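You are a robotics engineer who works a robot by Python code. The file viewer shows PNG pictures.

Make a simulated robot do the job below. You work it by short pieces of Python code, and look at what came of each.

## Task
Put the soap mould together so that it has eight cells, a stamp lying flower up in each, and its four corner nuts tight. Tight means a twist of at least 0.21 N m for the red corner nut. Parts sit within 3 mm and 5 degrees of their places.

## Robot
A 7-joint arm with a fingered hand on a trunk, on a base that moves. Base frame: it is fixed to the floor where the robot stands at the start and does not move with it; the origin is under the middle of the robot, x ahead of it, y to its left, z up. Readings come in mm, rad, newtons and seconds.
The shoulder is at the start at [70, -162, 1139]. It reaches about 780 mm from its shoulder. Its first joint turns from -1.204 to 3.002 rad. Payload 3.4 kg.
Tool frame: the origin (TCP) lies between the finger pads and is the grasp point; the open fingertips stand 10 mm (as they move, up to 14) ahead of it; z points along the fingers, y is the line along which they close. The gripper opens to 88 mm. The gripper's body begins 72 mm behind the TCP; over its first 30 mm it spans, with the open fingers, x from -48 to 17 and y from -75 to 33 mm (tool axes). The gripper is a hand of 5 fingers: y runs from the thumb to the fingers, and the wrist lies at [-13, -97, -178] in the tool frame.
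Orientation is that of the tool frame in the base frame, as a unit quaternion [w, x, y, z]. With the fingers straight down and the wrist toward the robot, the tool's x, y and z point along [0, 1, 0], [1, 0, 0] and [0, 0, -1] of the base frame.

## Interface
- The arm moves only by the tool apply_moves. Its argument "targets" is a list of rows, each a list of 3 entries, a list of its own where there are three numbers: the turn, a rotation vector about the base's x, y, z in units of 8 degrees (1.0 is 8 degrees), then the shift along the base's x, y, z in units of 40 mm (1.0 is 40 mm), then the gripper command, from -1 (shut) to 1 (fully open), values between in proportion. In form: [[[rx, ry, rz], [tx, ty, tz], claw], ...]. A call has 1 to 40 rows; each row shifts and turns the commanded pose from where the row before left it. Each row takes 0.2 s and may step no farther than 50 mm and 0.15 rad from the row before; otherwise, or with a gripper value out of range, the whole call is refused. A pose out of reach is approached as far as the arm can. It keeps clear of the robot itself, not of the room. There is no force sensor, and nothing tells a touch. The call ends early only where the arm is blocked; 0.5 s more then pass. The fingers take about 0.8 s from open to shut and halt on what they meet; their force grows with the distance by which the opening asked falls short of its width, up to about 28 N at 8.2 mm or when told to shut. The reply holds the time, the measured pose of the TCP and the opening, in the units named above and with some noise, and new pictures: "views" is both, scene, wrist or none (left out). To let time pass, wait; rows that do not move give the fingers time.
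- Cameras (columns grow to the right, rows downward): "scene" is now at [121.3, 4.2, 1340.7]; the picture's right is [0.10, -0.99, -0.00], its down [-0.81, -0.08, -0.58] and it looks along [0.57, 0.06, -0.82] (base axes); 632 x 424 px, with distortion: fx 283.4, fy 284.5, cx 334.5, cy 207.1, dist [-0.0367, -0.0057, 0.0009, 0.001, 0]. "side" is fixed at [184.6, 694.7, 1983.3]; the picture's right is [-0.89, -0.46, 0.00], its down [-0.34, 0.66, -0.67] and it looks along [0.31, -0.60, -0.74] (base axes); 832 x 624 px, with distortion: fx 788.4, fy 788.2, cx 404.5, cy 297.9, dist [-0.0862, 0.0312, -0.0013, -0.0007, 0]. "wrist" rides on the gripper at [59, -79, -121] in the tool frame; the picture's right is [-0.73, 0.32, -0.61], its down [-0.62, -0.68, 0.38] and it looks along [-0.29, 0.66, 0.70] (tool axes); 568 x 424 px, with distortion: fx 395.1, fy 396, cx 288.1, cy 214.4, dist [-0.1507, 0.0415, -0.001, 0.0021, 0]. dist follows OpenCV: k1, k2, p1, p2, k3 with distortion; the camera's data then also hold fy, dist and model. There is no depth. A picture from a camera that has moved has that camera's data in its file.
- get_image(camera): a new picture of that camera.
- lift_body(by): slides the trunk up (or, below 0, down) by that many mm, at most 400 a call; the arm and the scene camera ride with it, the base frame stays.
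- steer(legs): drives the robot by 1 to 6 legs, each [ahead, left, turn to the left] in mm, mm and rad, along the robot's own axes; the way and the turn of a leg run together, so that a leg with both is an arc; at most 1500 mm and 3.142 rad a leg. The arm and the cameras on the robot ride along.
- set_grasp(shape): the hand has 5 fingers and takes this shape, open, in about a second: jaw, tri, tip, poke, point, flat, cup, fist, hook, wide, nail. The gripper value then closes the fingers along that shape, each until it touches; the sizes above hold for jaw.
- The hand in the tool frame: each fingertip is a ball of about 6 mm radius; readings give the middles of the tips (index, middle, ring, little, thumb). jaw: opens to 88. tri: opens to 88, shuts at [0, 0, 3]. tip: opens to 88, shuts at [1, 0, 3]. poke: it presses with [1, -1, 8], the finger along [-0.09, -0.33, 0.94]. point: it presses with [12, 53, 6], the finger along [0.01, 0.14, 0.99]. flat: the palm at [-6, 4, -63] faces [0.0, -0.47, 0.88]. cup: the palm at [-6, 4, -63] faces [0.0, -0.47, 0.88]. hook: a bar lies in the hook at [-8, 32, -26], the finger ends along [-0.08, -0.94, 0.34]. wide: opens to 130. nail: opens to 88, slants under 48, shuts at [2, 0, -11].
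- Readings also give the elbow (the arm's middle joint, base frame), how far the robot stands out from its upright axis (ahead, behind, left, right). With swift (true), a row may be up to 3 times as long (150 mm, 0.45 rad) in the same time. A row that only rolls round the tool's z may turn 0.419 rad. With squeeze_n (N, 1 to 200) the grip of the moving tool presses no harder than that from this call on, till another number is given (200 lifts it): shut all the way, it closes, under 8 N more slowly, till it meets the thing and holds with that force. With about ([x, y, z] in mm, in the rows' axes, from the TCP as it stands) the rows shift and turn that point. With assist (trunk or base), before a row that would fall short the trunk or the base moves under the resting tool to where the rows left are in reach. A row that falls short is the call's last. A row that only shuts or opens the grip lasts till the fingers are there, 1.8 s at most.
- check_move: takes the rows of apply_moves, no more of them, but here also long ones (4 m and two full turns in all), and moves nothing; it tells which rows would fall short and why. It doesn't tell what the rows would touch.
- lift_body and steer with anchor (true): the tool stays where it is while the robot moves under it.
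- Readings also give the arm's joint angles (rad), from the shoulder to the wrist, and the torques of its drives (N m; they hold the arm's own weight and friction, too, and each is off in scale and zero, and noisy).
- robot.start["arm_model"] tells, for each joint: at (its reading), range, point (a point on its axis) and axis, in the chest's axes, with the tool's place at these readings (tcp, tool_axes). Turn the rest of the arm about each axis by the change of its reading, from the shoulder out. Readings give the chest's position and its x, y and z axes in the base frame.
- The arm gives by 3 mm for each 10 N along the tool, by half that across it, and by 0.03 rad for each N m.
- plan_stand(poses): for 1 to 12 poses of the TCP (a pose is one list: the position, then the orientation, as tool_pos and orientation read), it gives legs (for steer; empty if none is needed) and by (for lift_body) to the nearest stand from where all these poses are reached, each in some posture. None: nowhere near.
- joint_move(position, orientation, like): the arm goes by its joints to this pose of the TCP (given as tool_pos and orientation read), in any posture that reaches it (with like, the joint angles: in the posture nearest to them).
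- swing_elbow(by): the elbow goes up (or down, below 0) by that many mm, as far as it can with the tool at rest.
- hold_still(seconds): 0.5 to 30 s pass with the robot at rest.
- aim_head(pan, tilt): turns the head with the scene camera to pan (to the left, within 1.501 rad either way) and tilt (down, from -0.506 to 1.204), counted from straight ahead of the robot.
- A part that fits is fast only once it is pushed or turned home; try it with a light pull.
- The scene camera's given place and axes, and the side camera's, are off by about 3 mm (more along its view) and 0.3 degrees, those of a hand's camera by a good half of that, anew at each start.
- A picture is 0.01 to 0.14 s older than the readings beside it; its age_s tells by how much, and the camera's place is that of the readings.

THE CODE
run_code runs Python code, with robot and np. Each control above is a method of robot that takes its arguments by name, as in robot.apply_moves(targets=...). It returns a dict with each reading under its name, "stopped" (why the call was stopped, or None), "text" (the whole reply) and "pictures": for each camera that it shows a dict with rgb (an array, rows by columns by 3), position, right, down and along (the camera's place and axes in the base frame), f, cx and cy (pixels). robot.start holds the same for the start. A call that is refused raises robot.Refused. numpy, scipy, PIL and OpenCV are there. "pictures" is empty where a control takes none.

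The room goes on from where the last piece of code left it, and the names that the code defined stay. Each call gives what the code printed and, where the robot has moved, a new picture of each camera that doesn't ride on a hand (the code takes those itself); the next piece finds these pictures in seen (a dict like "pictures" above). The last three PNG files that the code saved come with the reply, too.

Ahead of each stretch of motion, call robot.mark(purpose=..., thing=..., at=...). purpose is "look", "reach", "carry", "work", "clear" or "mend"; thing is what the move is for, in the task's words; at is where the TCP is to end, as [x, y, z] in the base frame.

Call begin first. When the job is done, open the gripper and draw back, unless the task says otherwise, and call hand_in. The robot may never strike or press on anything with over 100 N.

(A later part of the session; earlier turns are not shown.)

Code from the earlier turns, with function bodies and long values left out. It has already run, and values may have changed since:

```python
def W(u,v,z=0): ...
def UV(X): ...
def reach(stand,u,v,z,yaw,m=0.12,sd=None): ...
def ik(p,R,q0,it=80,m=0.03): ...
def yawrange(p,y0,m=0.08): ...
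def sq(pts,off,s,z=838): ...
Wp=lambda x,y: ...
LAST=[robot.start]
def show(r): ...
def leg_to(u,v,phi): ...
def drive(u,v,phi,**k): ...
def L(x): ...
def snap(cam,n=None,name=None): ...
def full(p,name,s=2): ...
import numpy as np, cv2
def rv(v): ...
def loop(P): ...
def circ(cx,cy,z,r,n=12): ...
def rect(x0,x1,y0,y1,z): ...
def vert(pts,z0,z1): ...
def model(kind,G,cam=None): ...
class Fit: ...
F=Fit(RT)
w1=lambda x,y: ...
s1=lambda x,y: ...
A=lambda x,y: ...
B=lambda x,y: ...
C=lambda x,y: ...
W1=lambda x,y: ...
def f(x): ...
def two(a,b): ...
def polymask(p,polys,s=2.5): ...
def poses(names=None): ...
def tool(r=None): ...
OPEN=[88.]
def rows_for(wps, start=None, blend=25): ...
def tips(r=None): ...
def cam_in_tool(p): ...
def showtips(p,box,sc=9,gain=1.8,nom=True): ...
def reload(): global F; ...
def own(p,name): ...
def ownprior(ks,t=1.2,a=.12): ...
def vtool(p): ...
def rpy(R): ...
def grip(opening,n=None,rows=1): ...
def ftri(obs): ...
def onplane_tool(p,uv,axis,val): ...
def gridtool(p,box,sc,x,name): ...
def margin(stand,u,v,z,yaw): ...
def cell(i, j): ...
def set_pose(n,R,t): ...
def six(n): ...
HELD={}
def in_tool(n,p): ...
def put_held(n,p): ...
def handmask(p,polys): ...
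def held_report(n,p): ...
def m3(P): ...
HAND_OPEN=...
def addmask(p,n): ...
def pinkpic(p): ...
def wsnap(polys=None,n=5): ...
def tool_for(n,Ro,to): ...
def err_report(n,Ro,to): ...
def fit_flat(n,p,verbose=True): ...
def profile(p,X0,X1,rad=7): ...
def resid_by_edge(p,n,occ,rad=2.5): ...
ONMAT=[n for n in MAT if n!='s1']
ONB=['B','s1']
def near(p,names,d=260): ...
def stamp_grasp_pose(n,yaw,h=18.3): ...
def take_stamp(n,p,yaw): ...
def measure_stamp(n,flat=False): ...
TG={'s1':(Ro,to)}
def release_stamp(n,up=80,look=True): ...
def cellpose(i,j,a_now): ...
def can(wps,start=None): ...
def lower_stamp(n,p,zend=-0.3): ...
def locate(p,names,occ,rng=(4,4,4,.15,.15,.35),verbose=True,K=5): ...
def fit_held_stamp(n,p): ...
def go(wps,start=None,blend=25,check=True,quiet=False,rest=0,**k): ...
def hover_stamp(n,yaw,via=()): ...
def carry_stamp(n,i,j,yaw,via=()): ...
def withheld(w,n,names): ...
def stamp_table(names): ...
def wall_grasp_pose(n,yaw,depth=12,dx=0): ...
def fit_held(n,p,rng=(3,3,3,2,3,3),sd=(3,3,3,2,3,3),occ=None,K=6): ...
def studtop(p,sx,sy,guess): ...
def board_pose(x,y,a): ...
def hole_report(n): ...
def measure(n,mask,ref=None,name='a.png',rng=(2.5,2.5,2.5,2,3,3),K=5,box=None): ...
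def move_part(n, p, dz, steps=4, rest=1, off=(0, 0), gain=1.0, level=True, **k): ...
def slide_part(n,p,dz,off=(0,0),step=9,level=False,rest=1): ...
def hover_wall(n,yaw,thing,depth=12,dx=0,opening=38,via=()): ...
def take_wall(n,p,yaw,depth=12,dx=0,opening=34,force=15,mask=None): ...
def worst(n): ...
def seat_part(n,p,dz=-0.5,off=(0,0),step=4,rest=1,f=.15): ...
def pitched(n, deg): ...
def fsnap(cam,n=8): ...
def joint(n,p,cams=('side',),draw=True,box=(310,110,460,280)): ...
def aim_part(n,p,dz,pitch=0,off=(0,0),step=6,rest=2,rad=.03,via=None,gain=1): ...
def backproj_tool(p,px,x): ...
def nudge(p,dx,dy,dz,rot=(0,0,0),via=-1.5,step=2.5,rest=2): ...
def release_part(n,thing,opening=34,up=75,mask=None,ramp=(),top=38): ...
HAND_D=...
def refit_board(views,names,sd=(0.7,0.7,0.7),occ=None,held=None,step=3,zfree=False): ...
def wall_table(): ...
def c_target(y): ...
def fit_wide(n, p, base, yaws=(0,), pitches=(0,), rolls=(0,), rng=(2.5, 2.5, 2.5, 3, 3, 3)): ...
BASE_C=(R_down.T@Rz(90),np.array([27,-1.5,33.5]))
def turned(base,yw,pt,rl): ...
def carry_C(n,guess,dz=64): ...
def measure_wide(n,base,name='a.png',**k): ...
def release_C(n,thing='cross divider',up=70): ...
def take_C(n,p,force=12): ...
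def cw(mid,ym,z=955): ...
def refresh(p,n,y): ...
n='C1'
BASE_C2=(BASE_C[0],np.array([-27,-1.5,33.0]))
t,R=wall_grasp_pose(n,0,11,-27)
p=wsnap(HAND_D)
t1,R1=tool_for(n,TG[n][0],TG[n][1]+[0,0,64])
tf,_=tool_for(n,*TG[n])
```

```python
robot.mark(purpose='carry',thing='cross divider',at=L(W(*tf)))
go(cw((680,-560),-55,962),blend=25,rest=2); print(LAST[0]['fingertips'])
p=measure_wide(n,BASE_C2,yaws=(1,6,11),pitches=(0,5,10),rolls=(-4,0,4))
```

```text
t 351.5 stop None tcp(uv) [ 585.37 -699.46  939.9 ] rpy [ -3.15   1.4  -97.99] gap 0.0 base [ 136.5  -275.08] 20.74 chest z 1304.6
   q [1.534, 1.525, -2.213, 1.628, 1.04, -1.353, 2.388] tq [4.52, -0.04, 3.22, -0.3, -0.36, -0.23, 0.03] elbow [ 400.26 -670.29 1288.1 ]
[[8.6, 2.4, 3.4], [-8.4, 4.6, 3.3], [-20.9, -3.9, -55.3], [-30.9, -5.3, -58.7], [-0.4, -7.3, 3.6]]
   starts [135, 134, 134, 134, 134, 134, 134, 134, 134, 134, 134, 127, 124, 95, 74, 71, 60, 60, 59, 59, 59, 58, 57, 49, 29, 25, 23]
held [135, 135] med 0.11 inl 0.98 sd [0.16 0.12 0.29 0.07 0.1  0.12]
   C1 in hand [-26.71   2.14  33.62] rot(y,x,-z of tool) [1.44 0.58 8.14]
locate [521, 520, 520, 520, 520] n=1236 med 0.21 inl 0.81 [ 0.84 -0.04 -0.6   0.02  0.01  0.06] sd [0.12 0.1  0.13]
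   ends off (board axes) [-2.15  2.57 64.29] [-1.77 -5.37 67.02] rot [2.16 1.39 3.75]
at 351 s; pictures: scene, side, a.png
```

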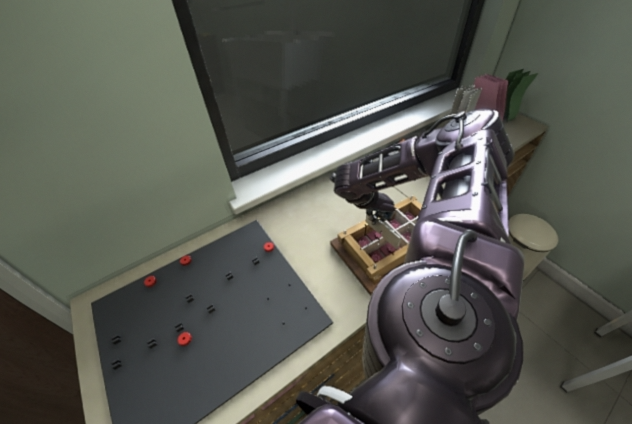

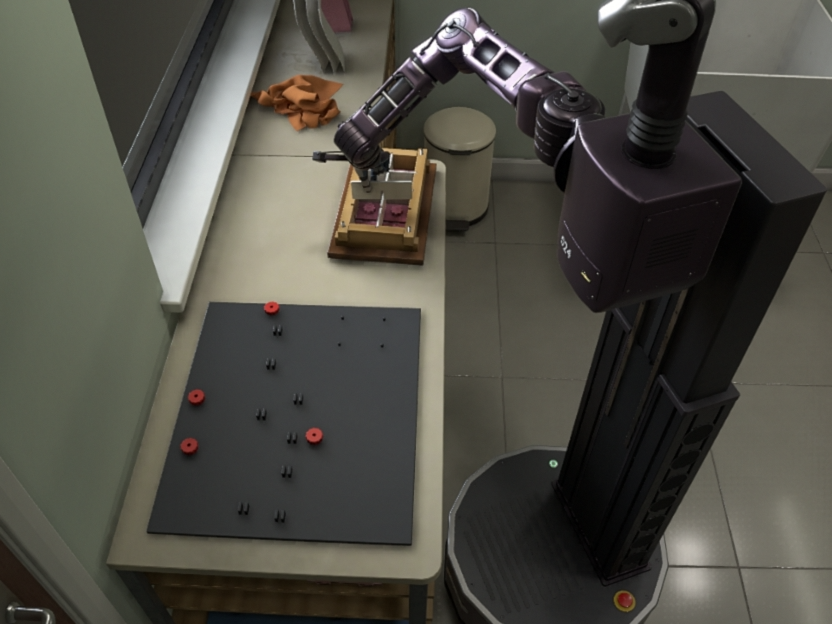

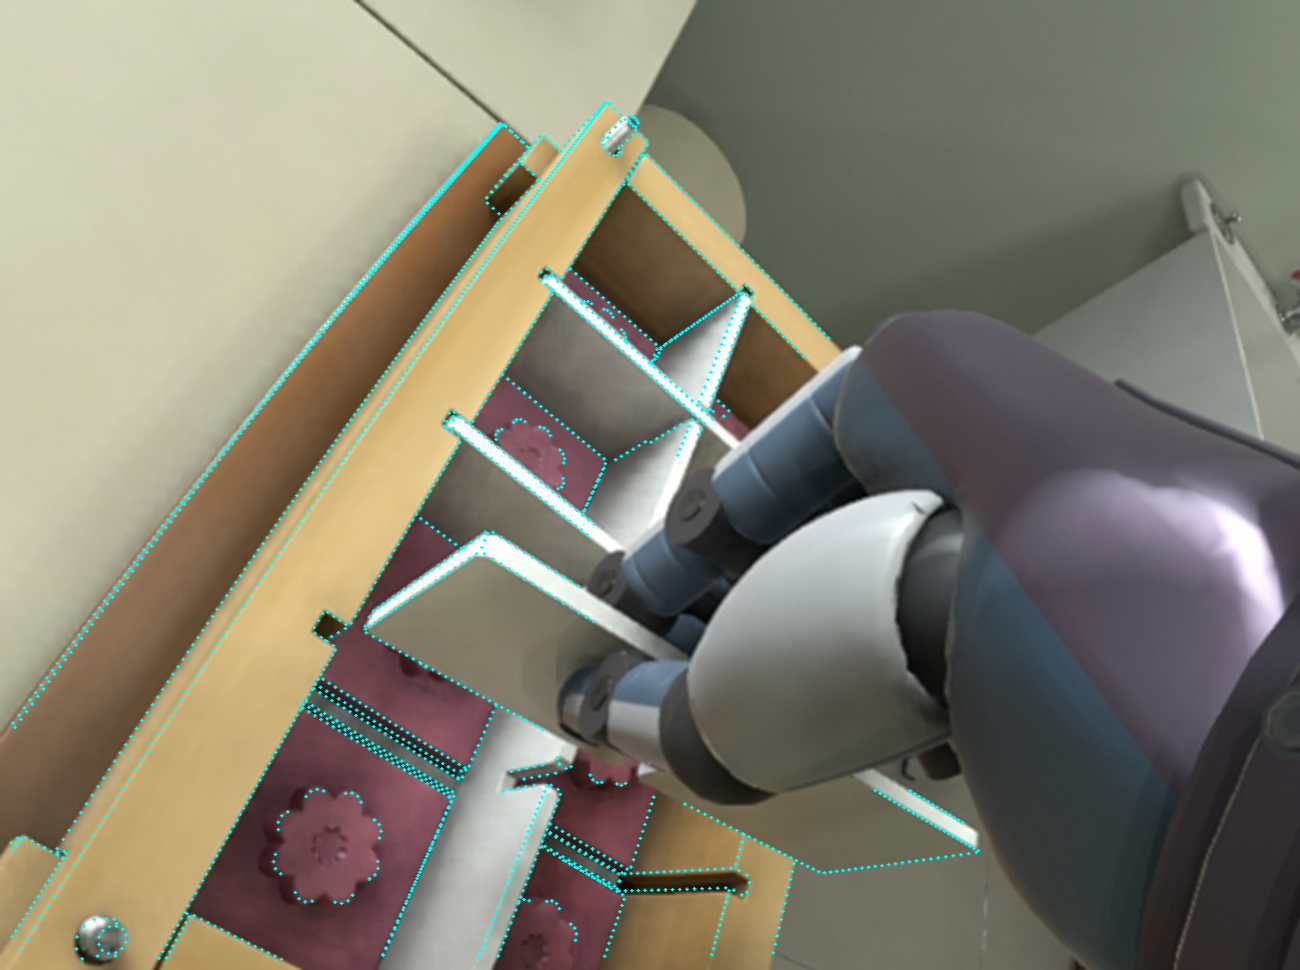

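```python
refresh(p,n,60)
aim_part(n,p,52.5,-2.2,via=-5,rad=.03)
p=measure(n,HAND_D,rng=(2,2,2,2,2,2),K=6)
```

```text
wrist 1649 med|r| 0.16 inl 0.87
   wrist 216 med|r| 0.25 inl 0.76
   ends off (board axes) [-1.28  0.38 -0.33] [-0.26  0.38 -0.33] rot [-0.   -0.03  0.24]
s1 [ 30.08 -89.61] rot 1.5 x 2.8 57.4 y -116.9 -62.3
s8 [ 30.3  -30.32] rot 0.1 x 3.6 57.0 y -57.0 -3.6
s4 [29.37 29.34] rot 0.4 x 2.6 56.2 y 2.5 56.1
s2 [29.37 90.9 ] rot 0.2 x 2.6 56.1 y 64.2 117.6
s6 [-29.51 -90.49] rot -0.4 x -56.3 -2.7 y -117.3 -63.7
s7 [-30.37 -29.43] rot 0.7 x -57.3 -3.4 y -56.4 -2.5
s5 [-28.81  29.74] rot 0.0 x -55.4 -2.2 y 3.1 56.4
s3 [-29.93  90.17] rot -1.0 x -57.0 -2.9 y 63.1 117.2
S1   ends off (board axes) [-0.   -0.29  0.21] [-0.   -0.24  0.21] rot [ 0.    0.   -0.02]
S2   ends off (board axes) [-0.19  0.79 -0.03] [-0.19  0.55 -0.03] rot [ 0.   0.  -0.1]
L1   ends off (board axes) [-0.65  0.77  0.05] [-0.52  0.77  0.05] rot [0.   0.   0.03]
L2   ends off (board axes) [-0.13  0.35  0.06] [0.88 0.35 0.06] rot [ 0.    0.   -0.23]
target -0.8953471153786481 60.55822947139449 0.19765625493526595
   ends off (board axes) [-2.38  2.4  64.08] [-1.98 -6.52 66.74] rot [2.17 1.35 4.22]
   step [  0.06   1.23 -11.18] [-2.08 -3.55 -4.26]
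t 353.1 stop None tcp(uv) [ 585.46 -699.73  928.1 ] rpy [   0.33   -0.15 -102.24] gap 0.0 base [ 136.5  -275.08] 20.74 chest z 1304.6
   q [1.489, 1.485, -2.229, 1.616, 1.028, -1.326, 2.538] tq [4.47, 0.73, 2.96, -0.27, -0.44, -0.2, 0.02] elbow [ 409.02 -668.09 1281.4 ]
held [137, 137, 137, 137, 137, 137] med 0.10 inl 0.98 sd [0.16 0.12 0.29 0.07 0.1  0.12]
   C1 in hand [-26.33   2.9   33.94] rot(y,x,-z of tool) [ 1.97 -0.1   9.29]
locate [560, 560, 560, 560, 560, 560] n=1232 med 0.18 inl 0.89 [ 0.22  0.56  0.06  0.13 -0.11  0.  ] sd [0.11 0.09 0.11]
   ends off (board axes) [ 1.12  0.16 53.8 ] [ 1.26 -2.54 48.86] rot [-0.47 -2.35  1.27]
at 353 s; pictures: scene, side, a.png
```

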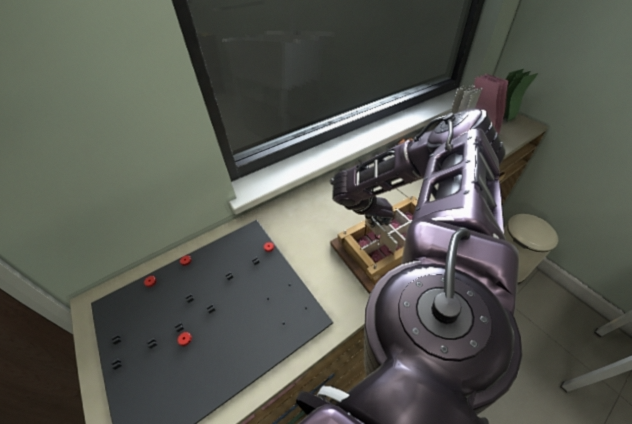

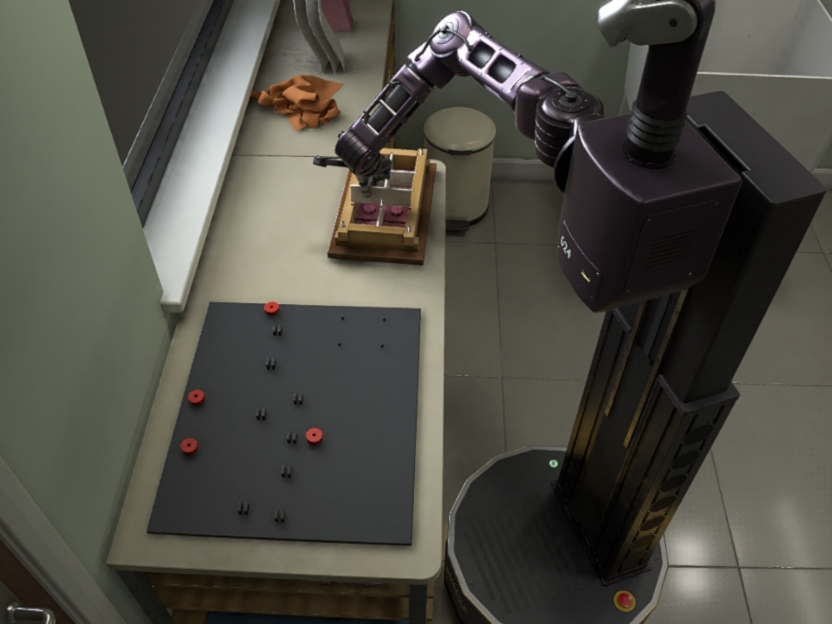

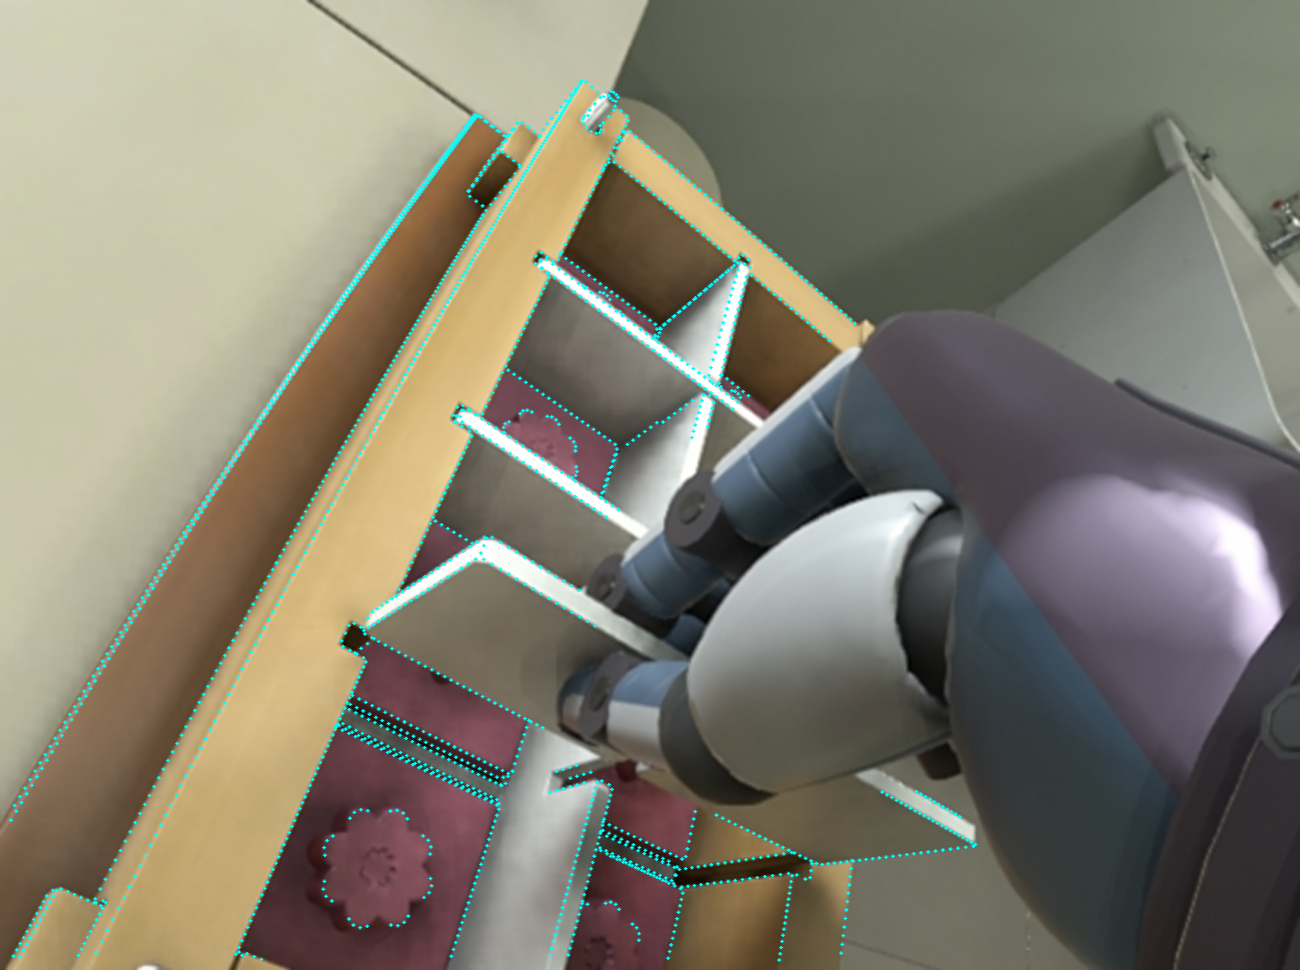

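```python
nudge(p,-0.8,0.4,-6.3,rot=(0.3,0,-1.25),via=-1.5,step=2)
p=measure(n,HAND_D,rng=(2,2,2,2,2,2),K=6)
```

```text
t 354.8 stop None tcp(uv) [ 586.98 -701.21  922.1 ] rpy [   0.33   -0.15 -103.39] gap 0.0 base [ 136.5  -275.08] 20.74 chest z 1304.6
   q [1.468, 1.464, -2.232, 1.592, 1.045, -1.307, 2.562] tq [4.72, 0.88, 2.96, -0.52, -0.42, -0.26, 0.01] elbow [ 413.09 -666.47 1282.  ]
held [134, 134, 134, 134, 134, 134] med 0.11 inl 0.97 sd [0.16 0.11 0.28 0.07 0.1  0.12]
   C1 in hand [-26.4    2.9   34.01] rot(y,x,-z of tool) [ 1.9  -0.06  9.18]
locate [545, 545, 545, 545, 545, 545] n=1227 med 0.18 inl 0.88 [-0.12  0.11 -0.34  0.03 -0.06  0.01] sd [0.1  0.08 0.1 ]
   ends off (board axes) [ 1.61 -0.49 47.66] [ 1.72 -0.38 42.48] rot [-0.45 -2.46 -0.06]
at 355 s; pictures: scene, side, a.png
```

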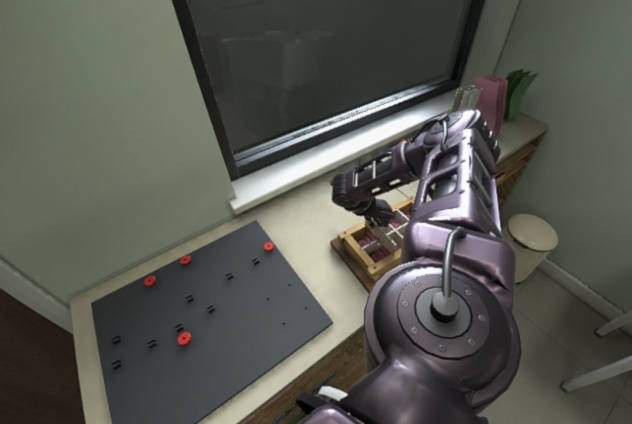

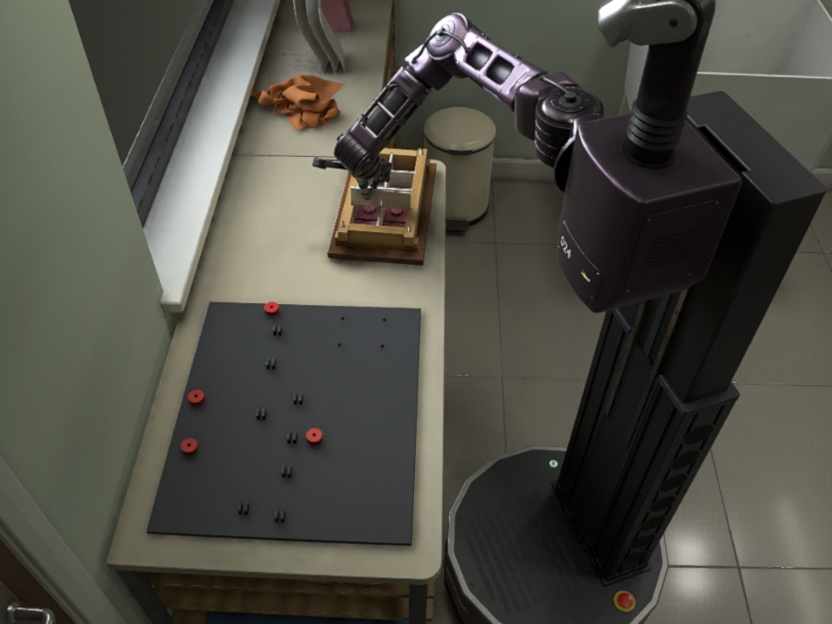

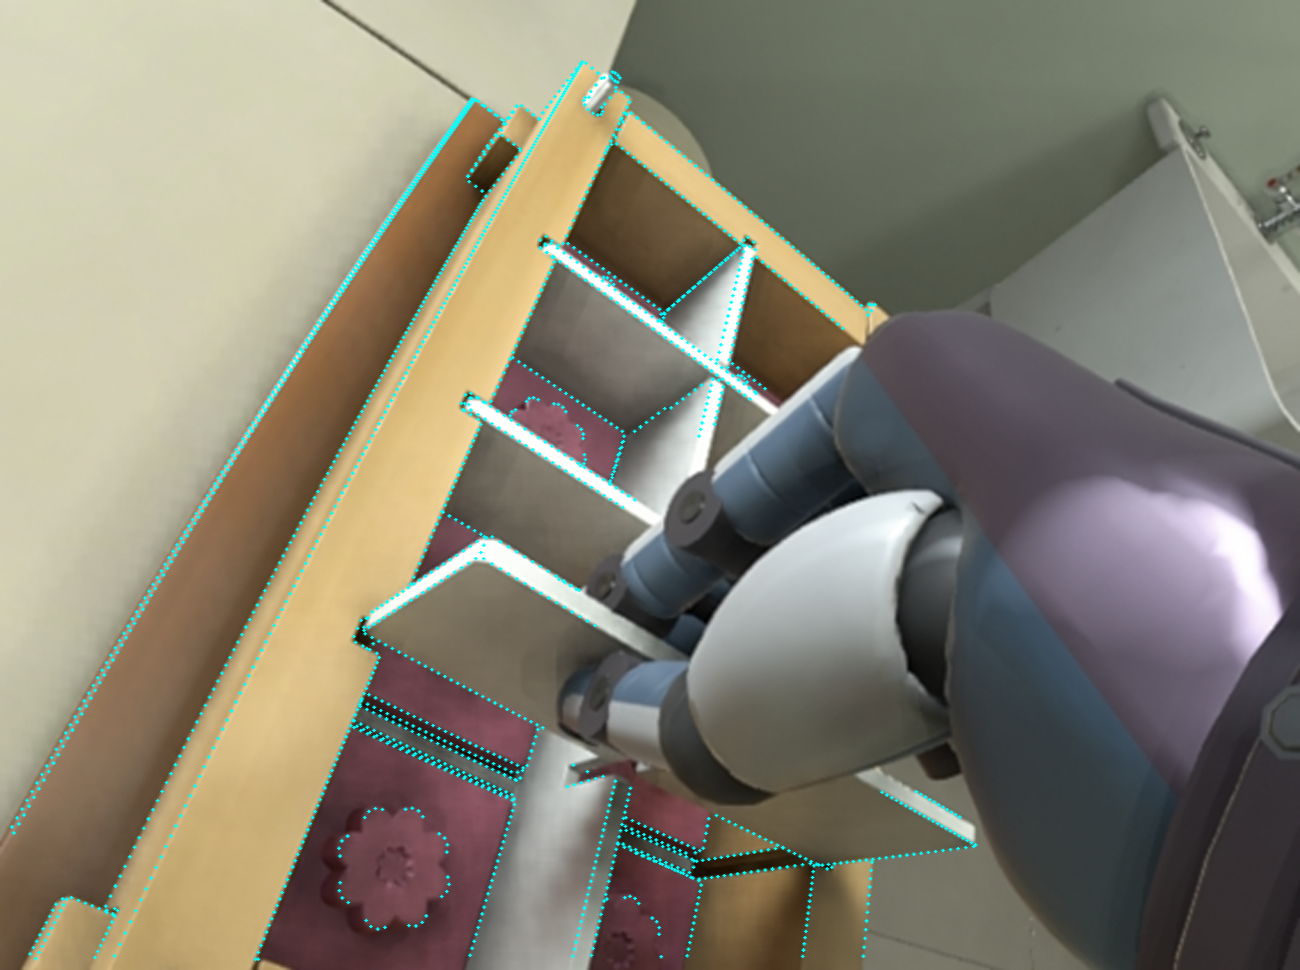

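```python
nudge(p,-0.6,0.25,-10,rot=(0,1.3,0),via=-0.8,step=2.5)
p=measure(n,HAND_D,rng=(2,2,2,2,2,2),K=6)
```

```text
t 356.7 stop None tcp(uv) [ 584.77 -699.08  911.  ] rpy [  -0.61   -0.28 -103.28] gap 0.0 base [ 136.5  -275.08] 20.74 chest z 1304.6
   q [1.435, 1.433, -2.239, 1.562, 1.07, -1.281, 2.566] tq [4.34, 1.39, 2.38, -0.02, 0.13, -0.33, -0.01] elbow [ 423.45 -658.73 1278.5 ]
held [111, 111, 111, 111, 111, 111] med 0.13 inl 0.95 sd [0.2  0.13 0.32 0.09 0.11 0.15]
   C1 in hand [-26.69   3.79  33.68] rot(y,x,-z of tool) [ 1.61 -1.52  9.26]
locate [526, 526, 526, 526, 526, 526] n=1241 med 0.18 inl 0.88 [ 0.68  0.48  0.03 -0.04 -0.03  0.04] sd [0.1  0.08 0.1 ]
   ends off (board axes) [-0.96  0.41 36.68] [-0.95  0.2  34.72] rot [-1.75 -0.94  0.09]
at 357 s; pictures: scene, side, a.png
```

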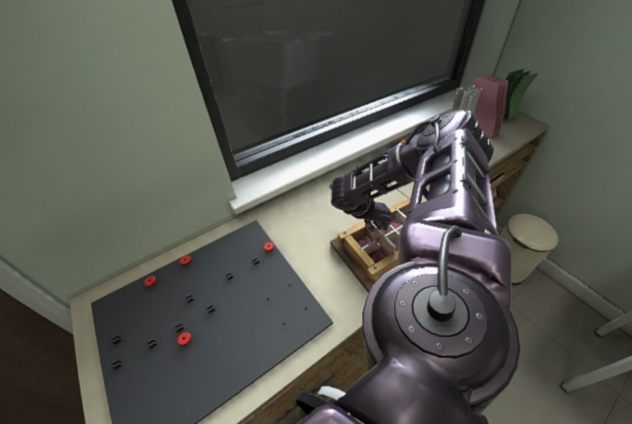

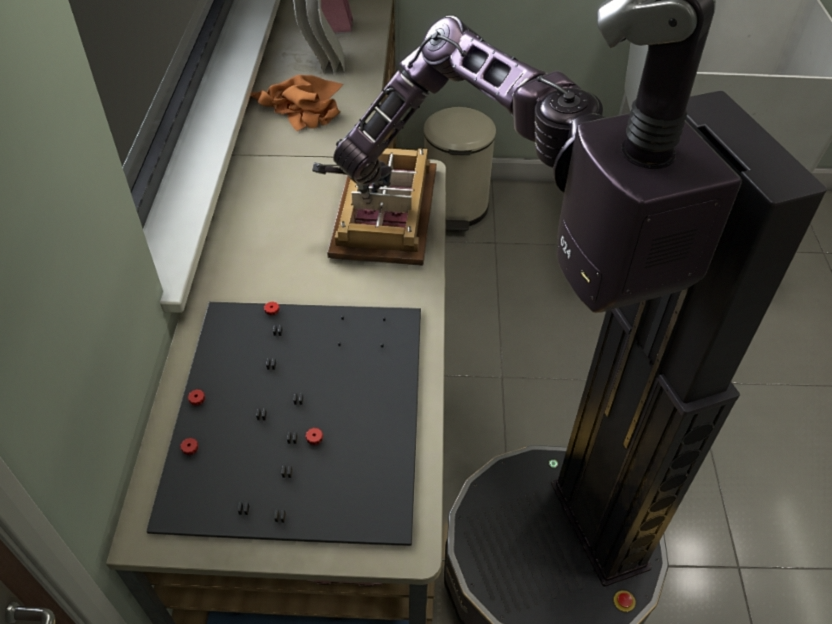

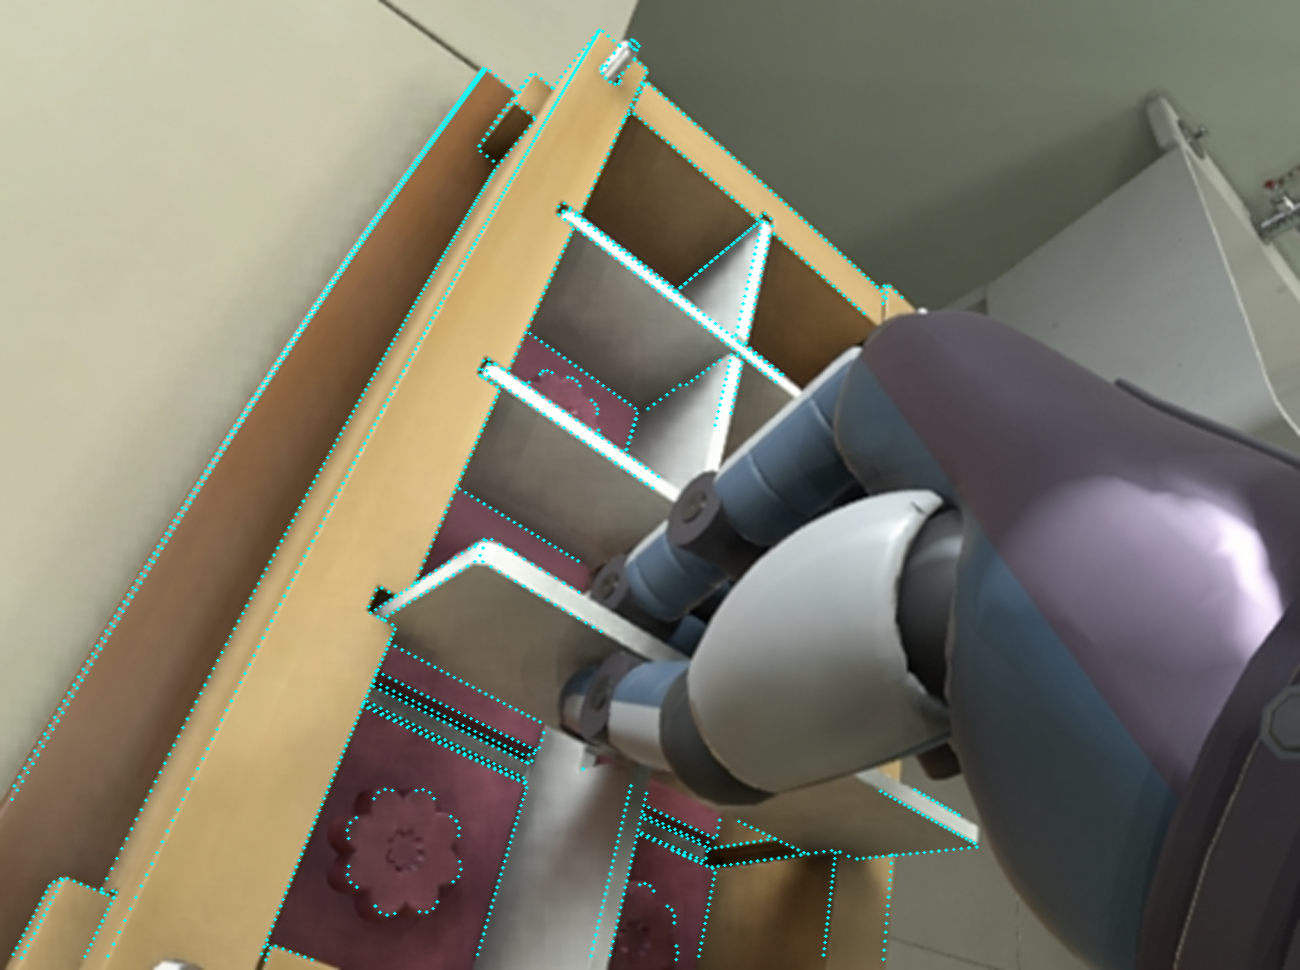

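```python
nudge(p,0.9,-1.0,-24.5,rot=(0.3,0.7,0),via=-6,step=4)
p=measure(n,HAND_D,rng=(2,2,2,2,2,2),K=6)
```

```text
t 358.8 stop None tcp(uv) [ 585.29 -698.21  886.1 ] rpy [  -1.04   -0.01 -103.28] gap 0.0 base [ 136.5  -275.08] 20.74 chest z 1303.3
   q [1.318, 1.377, -2.194, 1.485, 1.094, -1.211, 2.573] tq [5.11, 1.88, 2.46, -0.75, -0.36, -0.24, 0.03] elbow [ 436.66 -652.   1265.3 ]
held [83, 83, 83, 83, 82, 81] med 0.15 inl 0.84 sd [0.48 0.2  0.56 0.18 0.17 0.31]
   C1 in hand [-25.5    1.67  32.44] rot(y,x,-z of tool) [2.6  0.12 9.66]
locate [417, 416, 416, 416, 416, 416] n=1183 med 0.22 inl 0.79 [ 0.07 -0.18 -0.95 -0.13 -0.08  0.01] sd [0.07 0.08 0.1 ]
   ends off (board axes) [ 0.65  1.17 13.68] [ 0.71  0.19 10.18] rot [-0.06 -1.67  0.47]
at 359 s; pictures: scene, side, a.png
```

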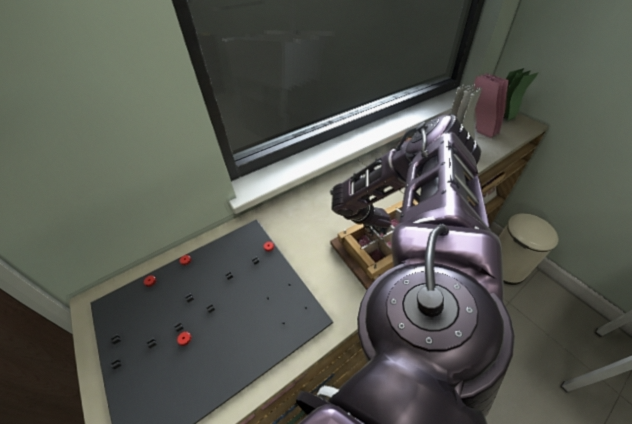

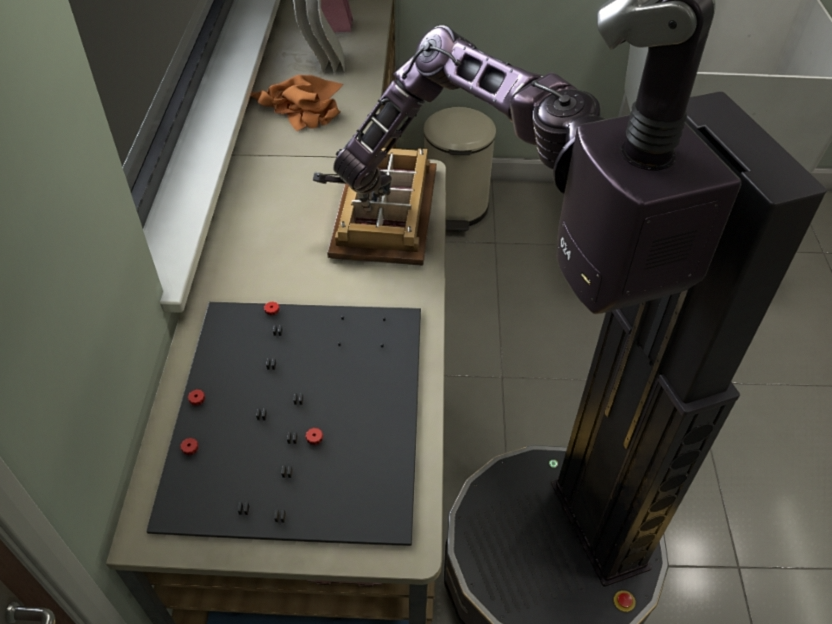

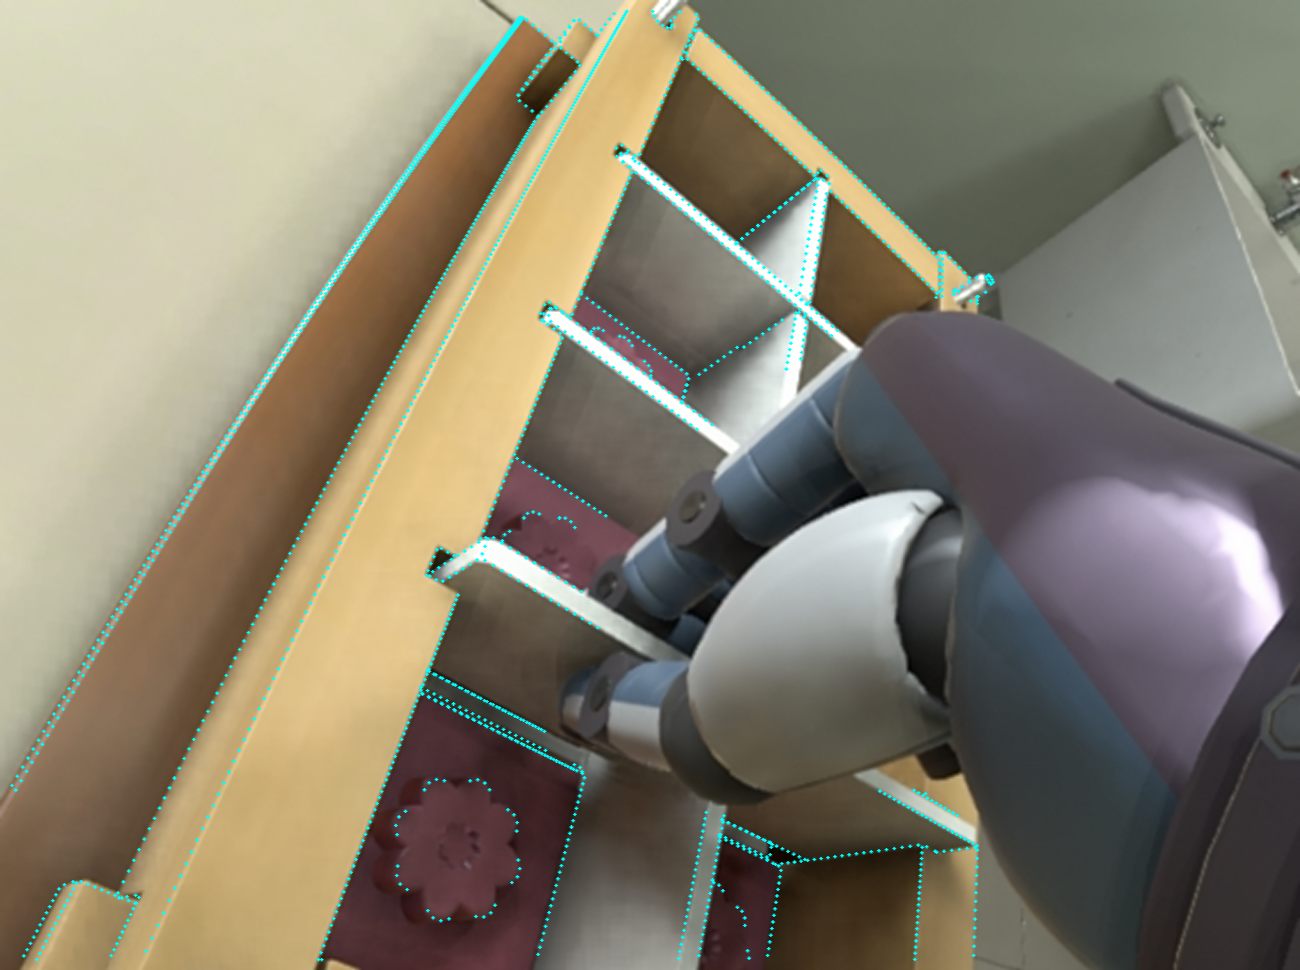

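```python
nudge(p,-0.2,-0.8,-12,rot=(0,0.6,-0.2),via=-3,step=3)
p=wsnap(HAND_D); put_held(n,p); locate(p,ONB,ONB+[n]); put_held(n,p); k6=six(n)
F.solve([(p,[n],ONB+[n])],k6,rads=(3,2,1.3),prior={k:(F.G[k],s) for k,s in zip(k6,(1,.5,2,.3,.5,1))},step=2); hole_report(n); F.draw(p,ONB+[n],'a.png',occ=ONB+[n],gain=1.15);
```

```text
t 360.5 stop None tcp(uv) [ 585.29 -699.87  874.9 ] rpy [  -1.86   -0.16 -103.73] gap 0.0 base [ 136.5  -275.08] 20.74 chest z 1303.4
   q [1.278, 1.339, -2.196, 1.433, 1.126, -1.178, 2.567] tq [4.74, 2.68, 1.8, -1.05, -0.21, -0.34, 0.01] elbow [ 442.4  -643.75 1258.9 ]
locate [377, 376, 376, 375, 374] n=1247 med 0.25 inl 0.78 [-0.07  1.17 -0.23  0.   -0.06  0.09] sd [0.06 0.07 0.09]
   wrist 114 med|r| 0.14 inl 0.85
   ends off (board axes) [-0.26  0.43  1.54] [-0.26  0.07  0.73] rot [ 0.36 -0.39  0.17]
at 361 s; pictures: scene, side, a.png
```

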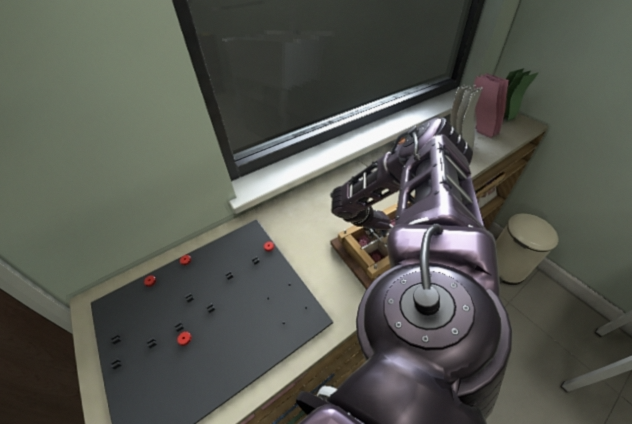

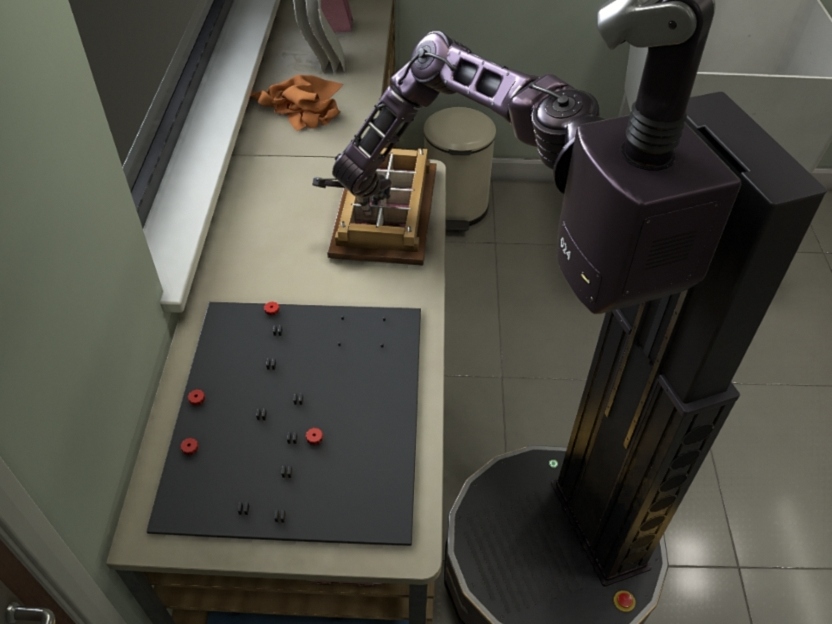

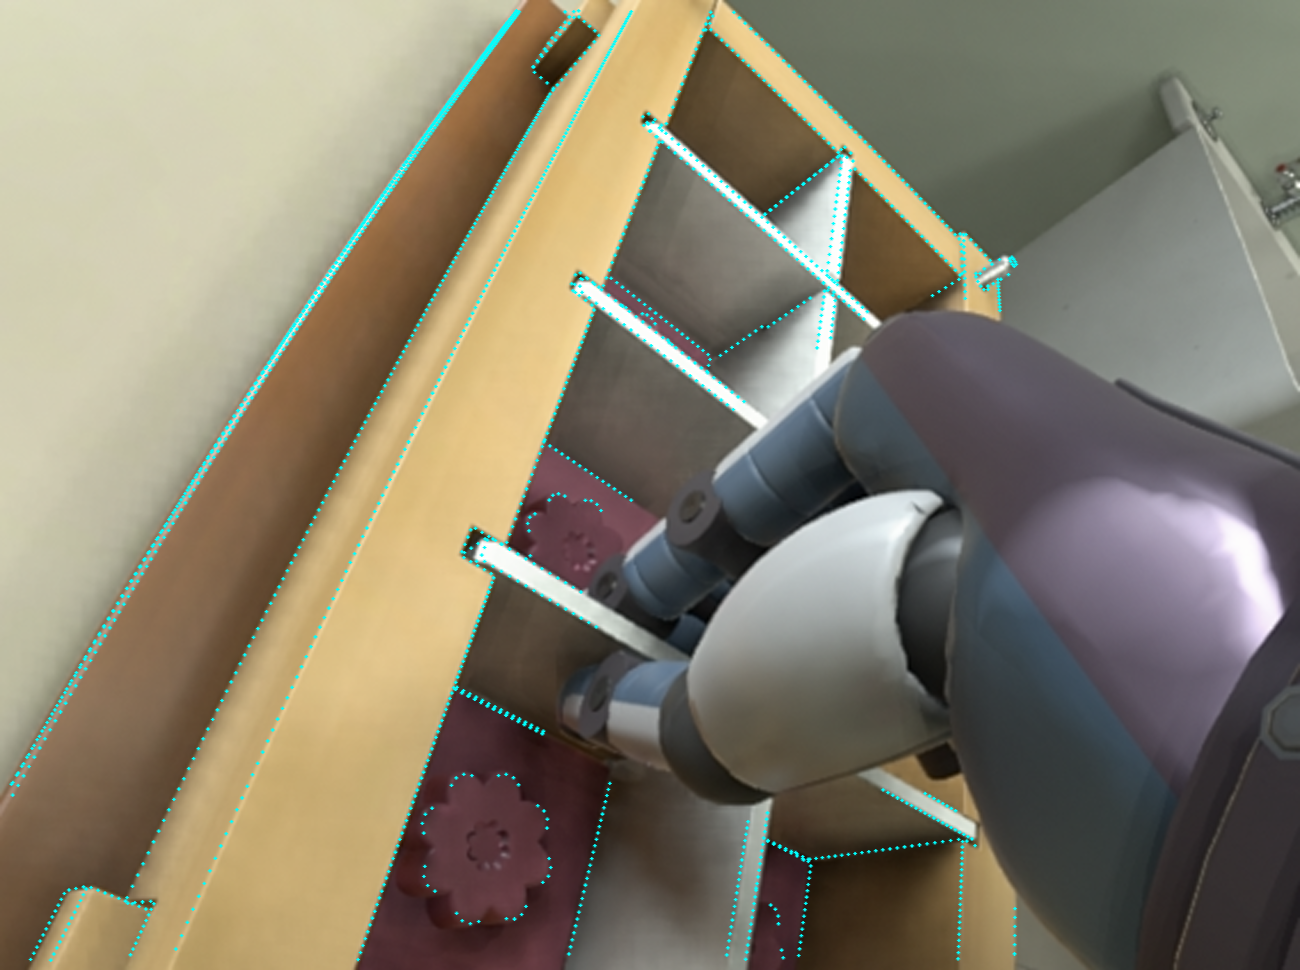

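```python
t,R=tool(); robot.mark(purpose='clear',thing='cross divider',at=L(W(*(t+[8,0,65]))))
robot.apply_moves(targets=[[[0,0,0],[0,0,0],o/44-1] for o in (8,20)],views='none'); OPEN[0]=20
go([(t+[0,0,26],R,20,18),(t+[8,0,65],-92,24,35)],rest=1,blend=6)
p=wsnap(HAND_OPEN+HAND_D); occ=ONB+[n]; set_pose(n,*TG[n]); locate(p,ONB,occ)
k6=six(n); F.solve([(p,[n],occ)],k6,rads=(3,2,1.3),prior={k:(F.G[k],s) for k,s in zip(k6,(1,.5,2,.3,.5,.7))},step=2); hole_report(n); ONB.append(n)
F.draw(p,occ,'b.png',occ=occ,gain=1.15); full(p,'a.png',2.29)
```

```text
t 363.9 stop None tcp(uv) [ 591.45 -699.44  939.9 ] rpy [ -0.38  -0.16 -91.92] gap 22.0 base [ 136.5  -275.08] 20.74 chest z 1303.3
   q [1.422, 1.553, -2.098, 1.688, 0.922, -1.328, 2.382] tq [3.59, 0.89, 3.2, -0.06, -0.56, -0.26, 0.07] elbow [ 391.25 -676.56 1282.  ]
locate [353, 353, 353, 353, 352] n=948 med 0.22 inl 0.79 [-0.14 -0.22 -1.14  0.02 -0.2  -0.2 ] sd [0.15 0.11 0.15]
   wrist 187 med|r| 0.13 inl 0.89
   ends off (board axes) [-0.13  0.02  0.35] [-0.13  0.14 -0.04] rot [ 0.65 -0.18 -0.06]
at 364 s; pictures: scene, side, b.png, a.png
```

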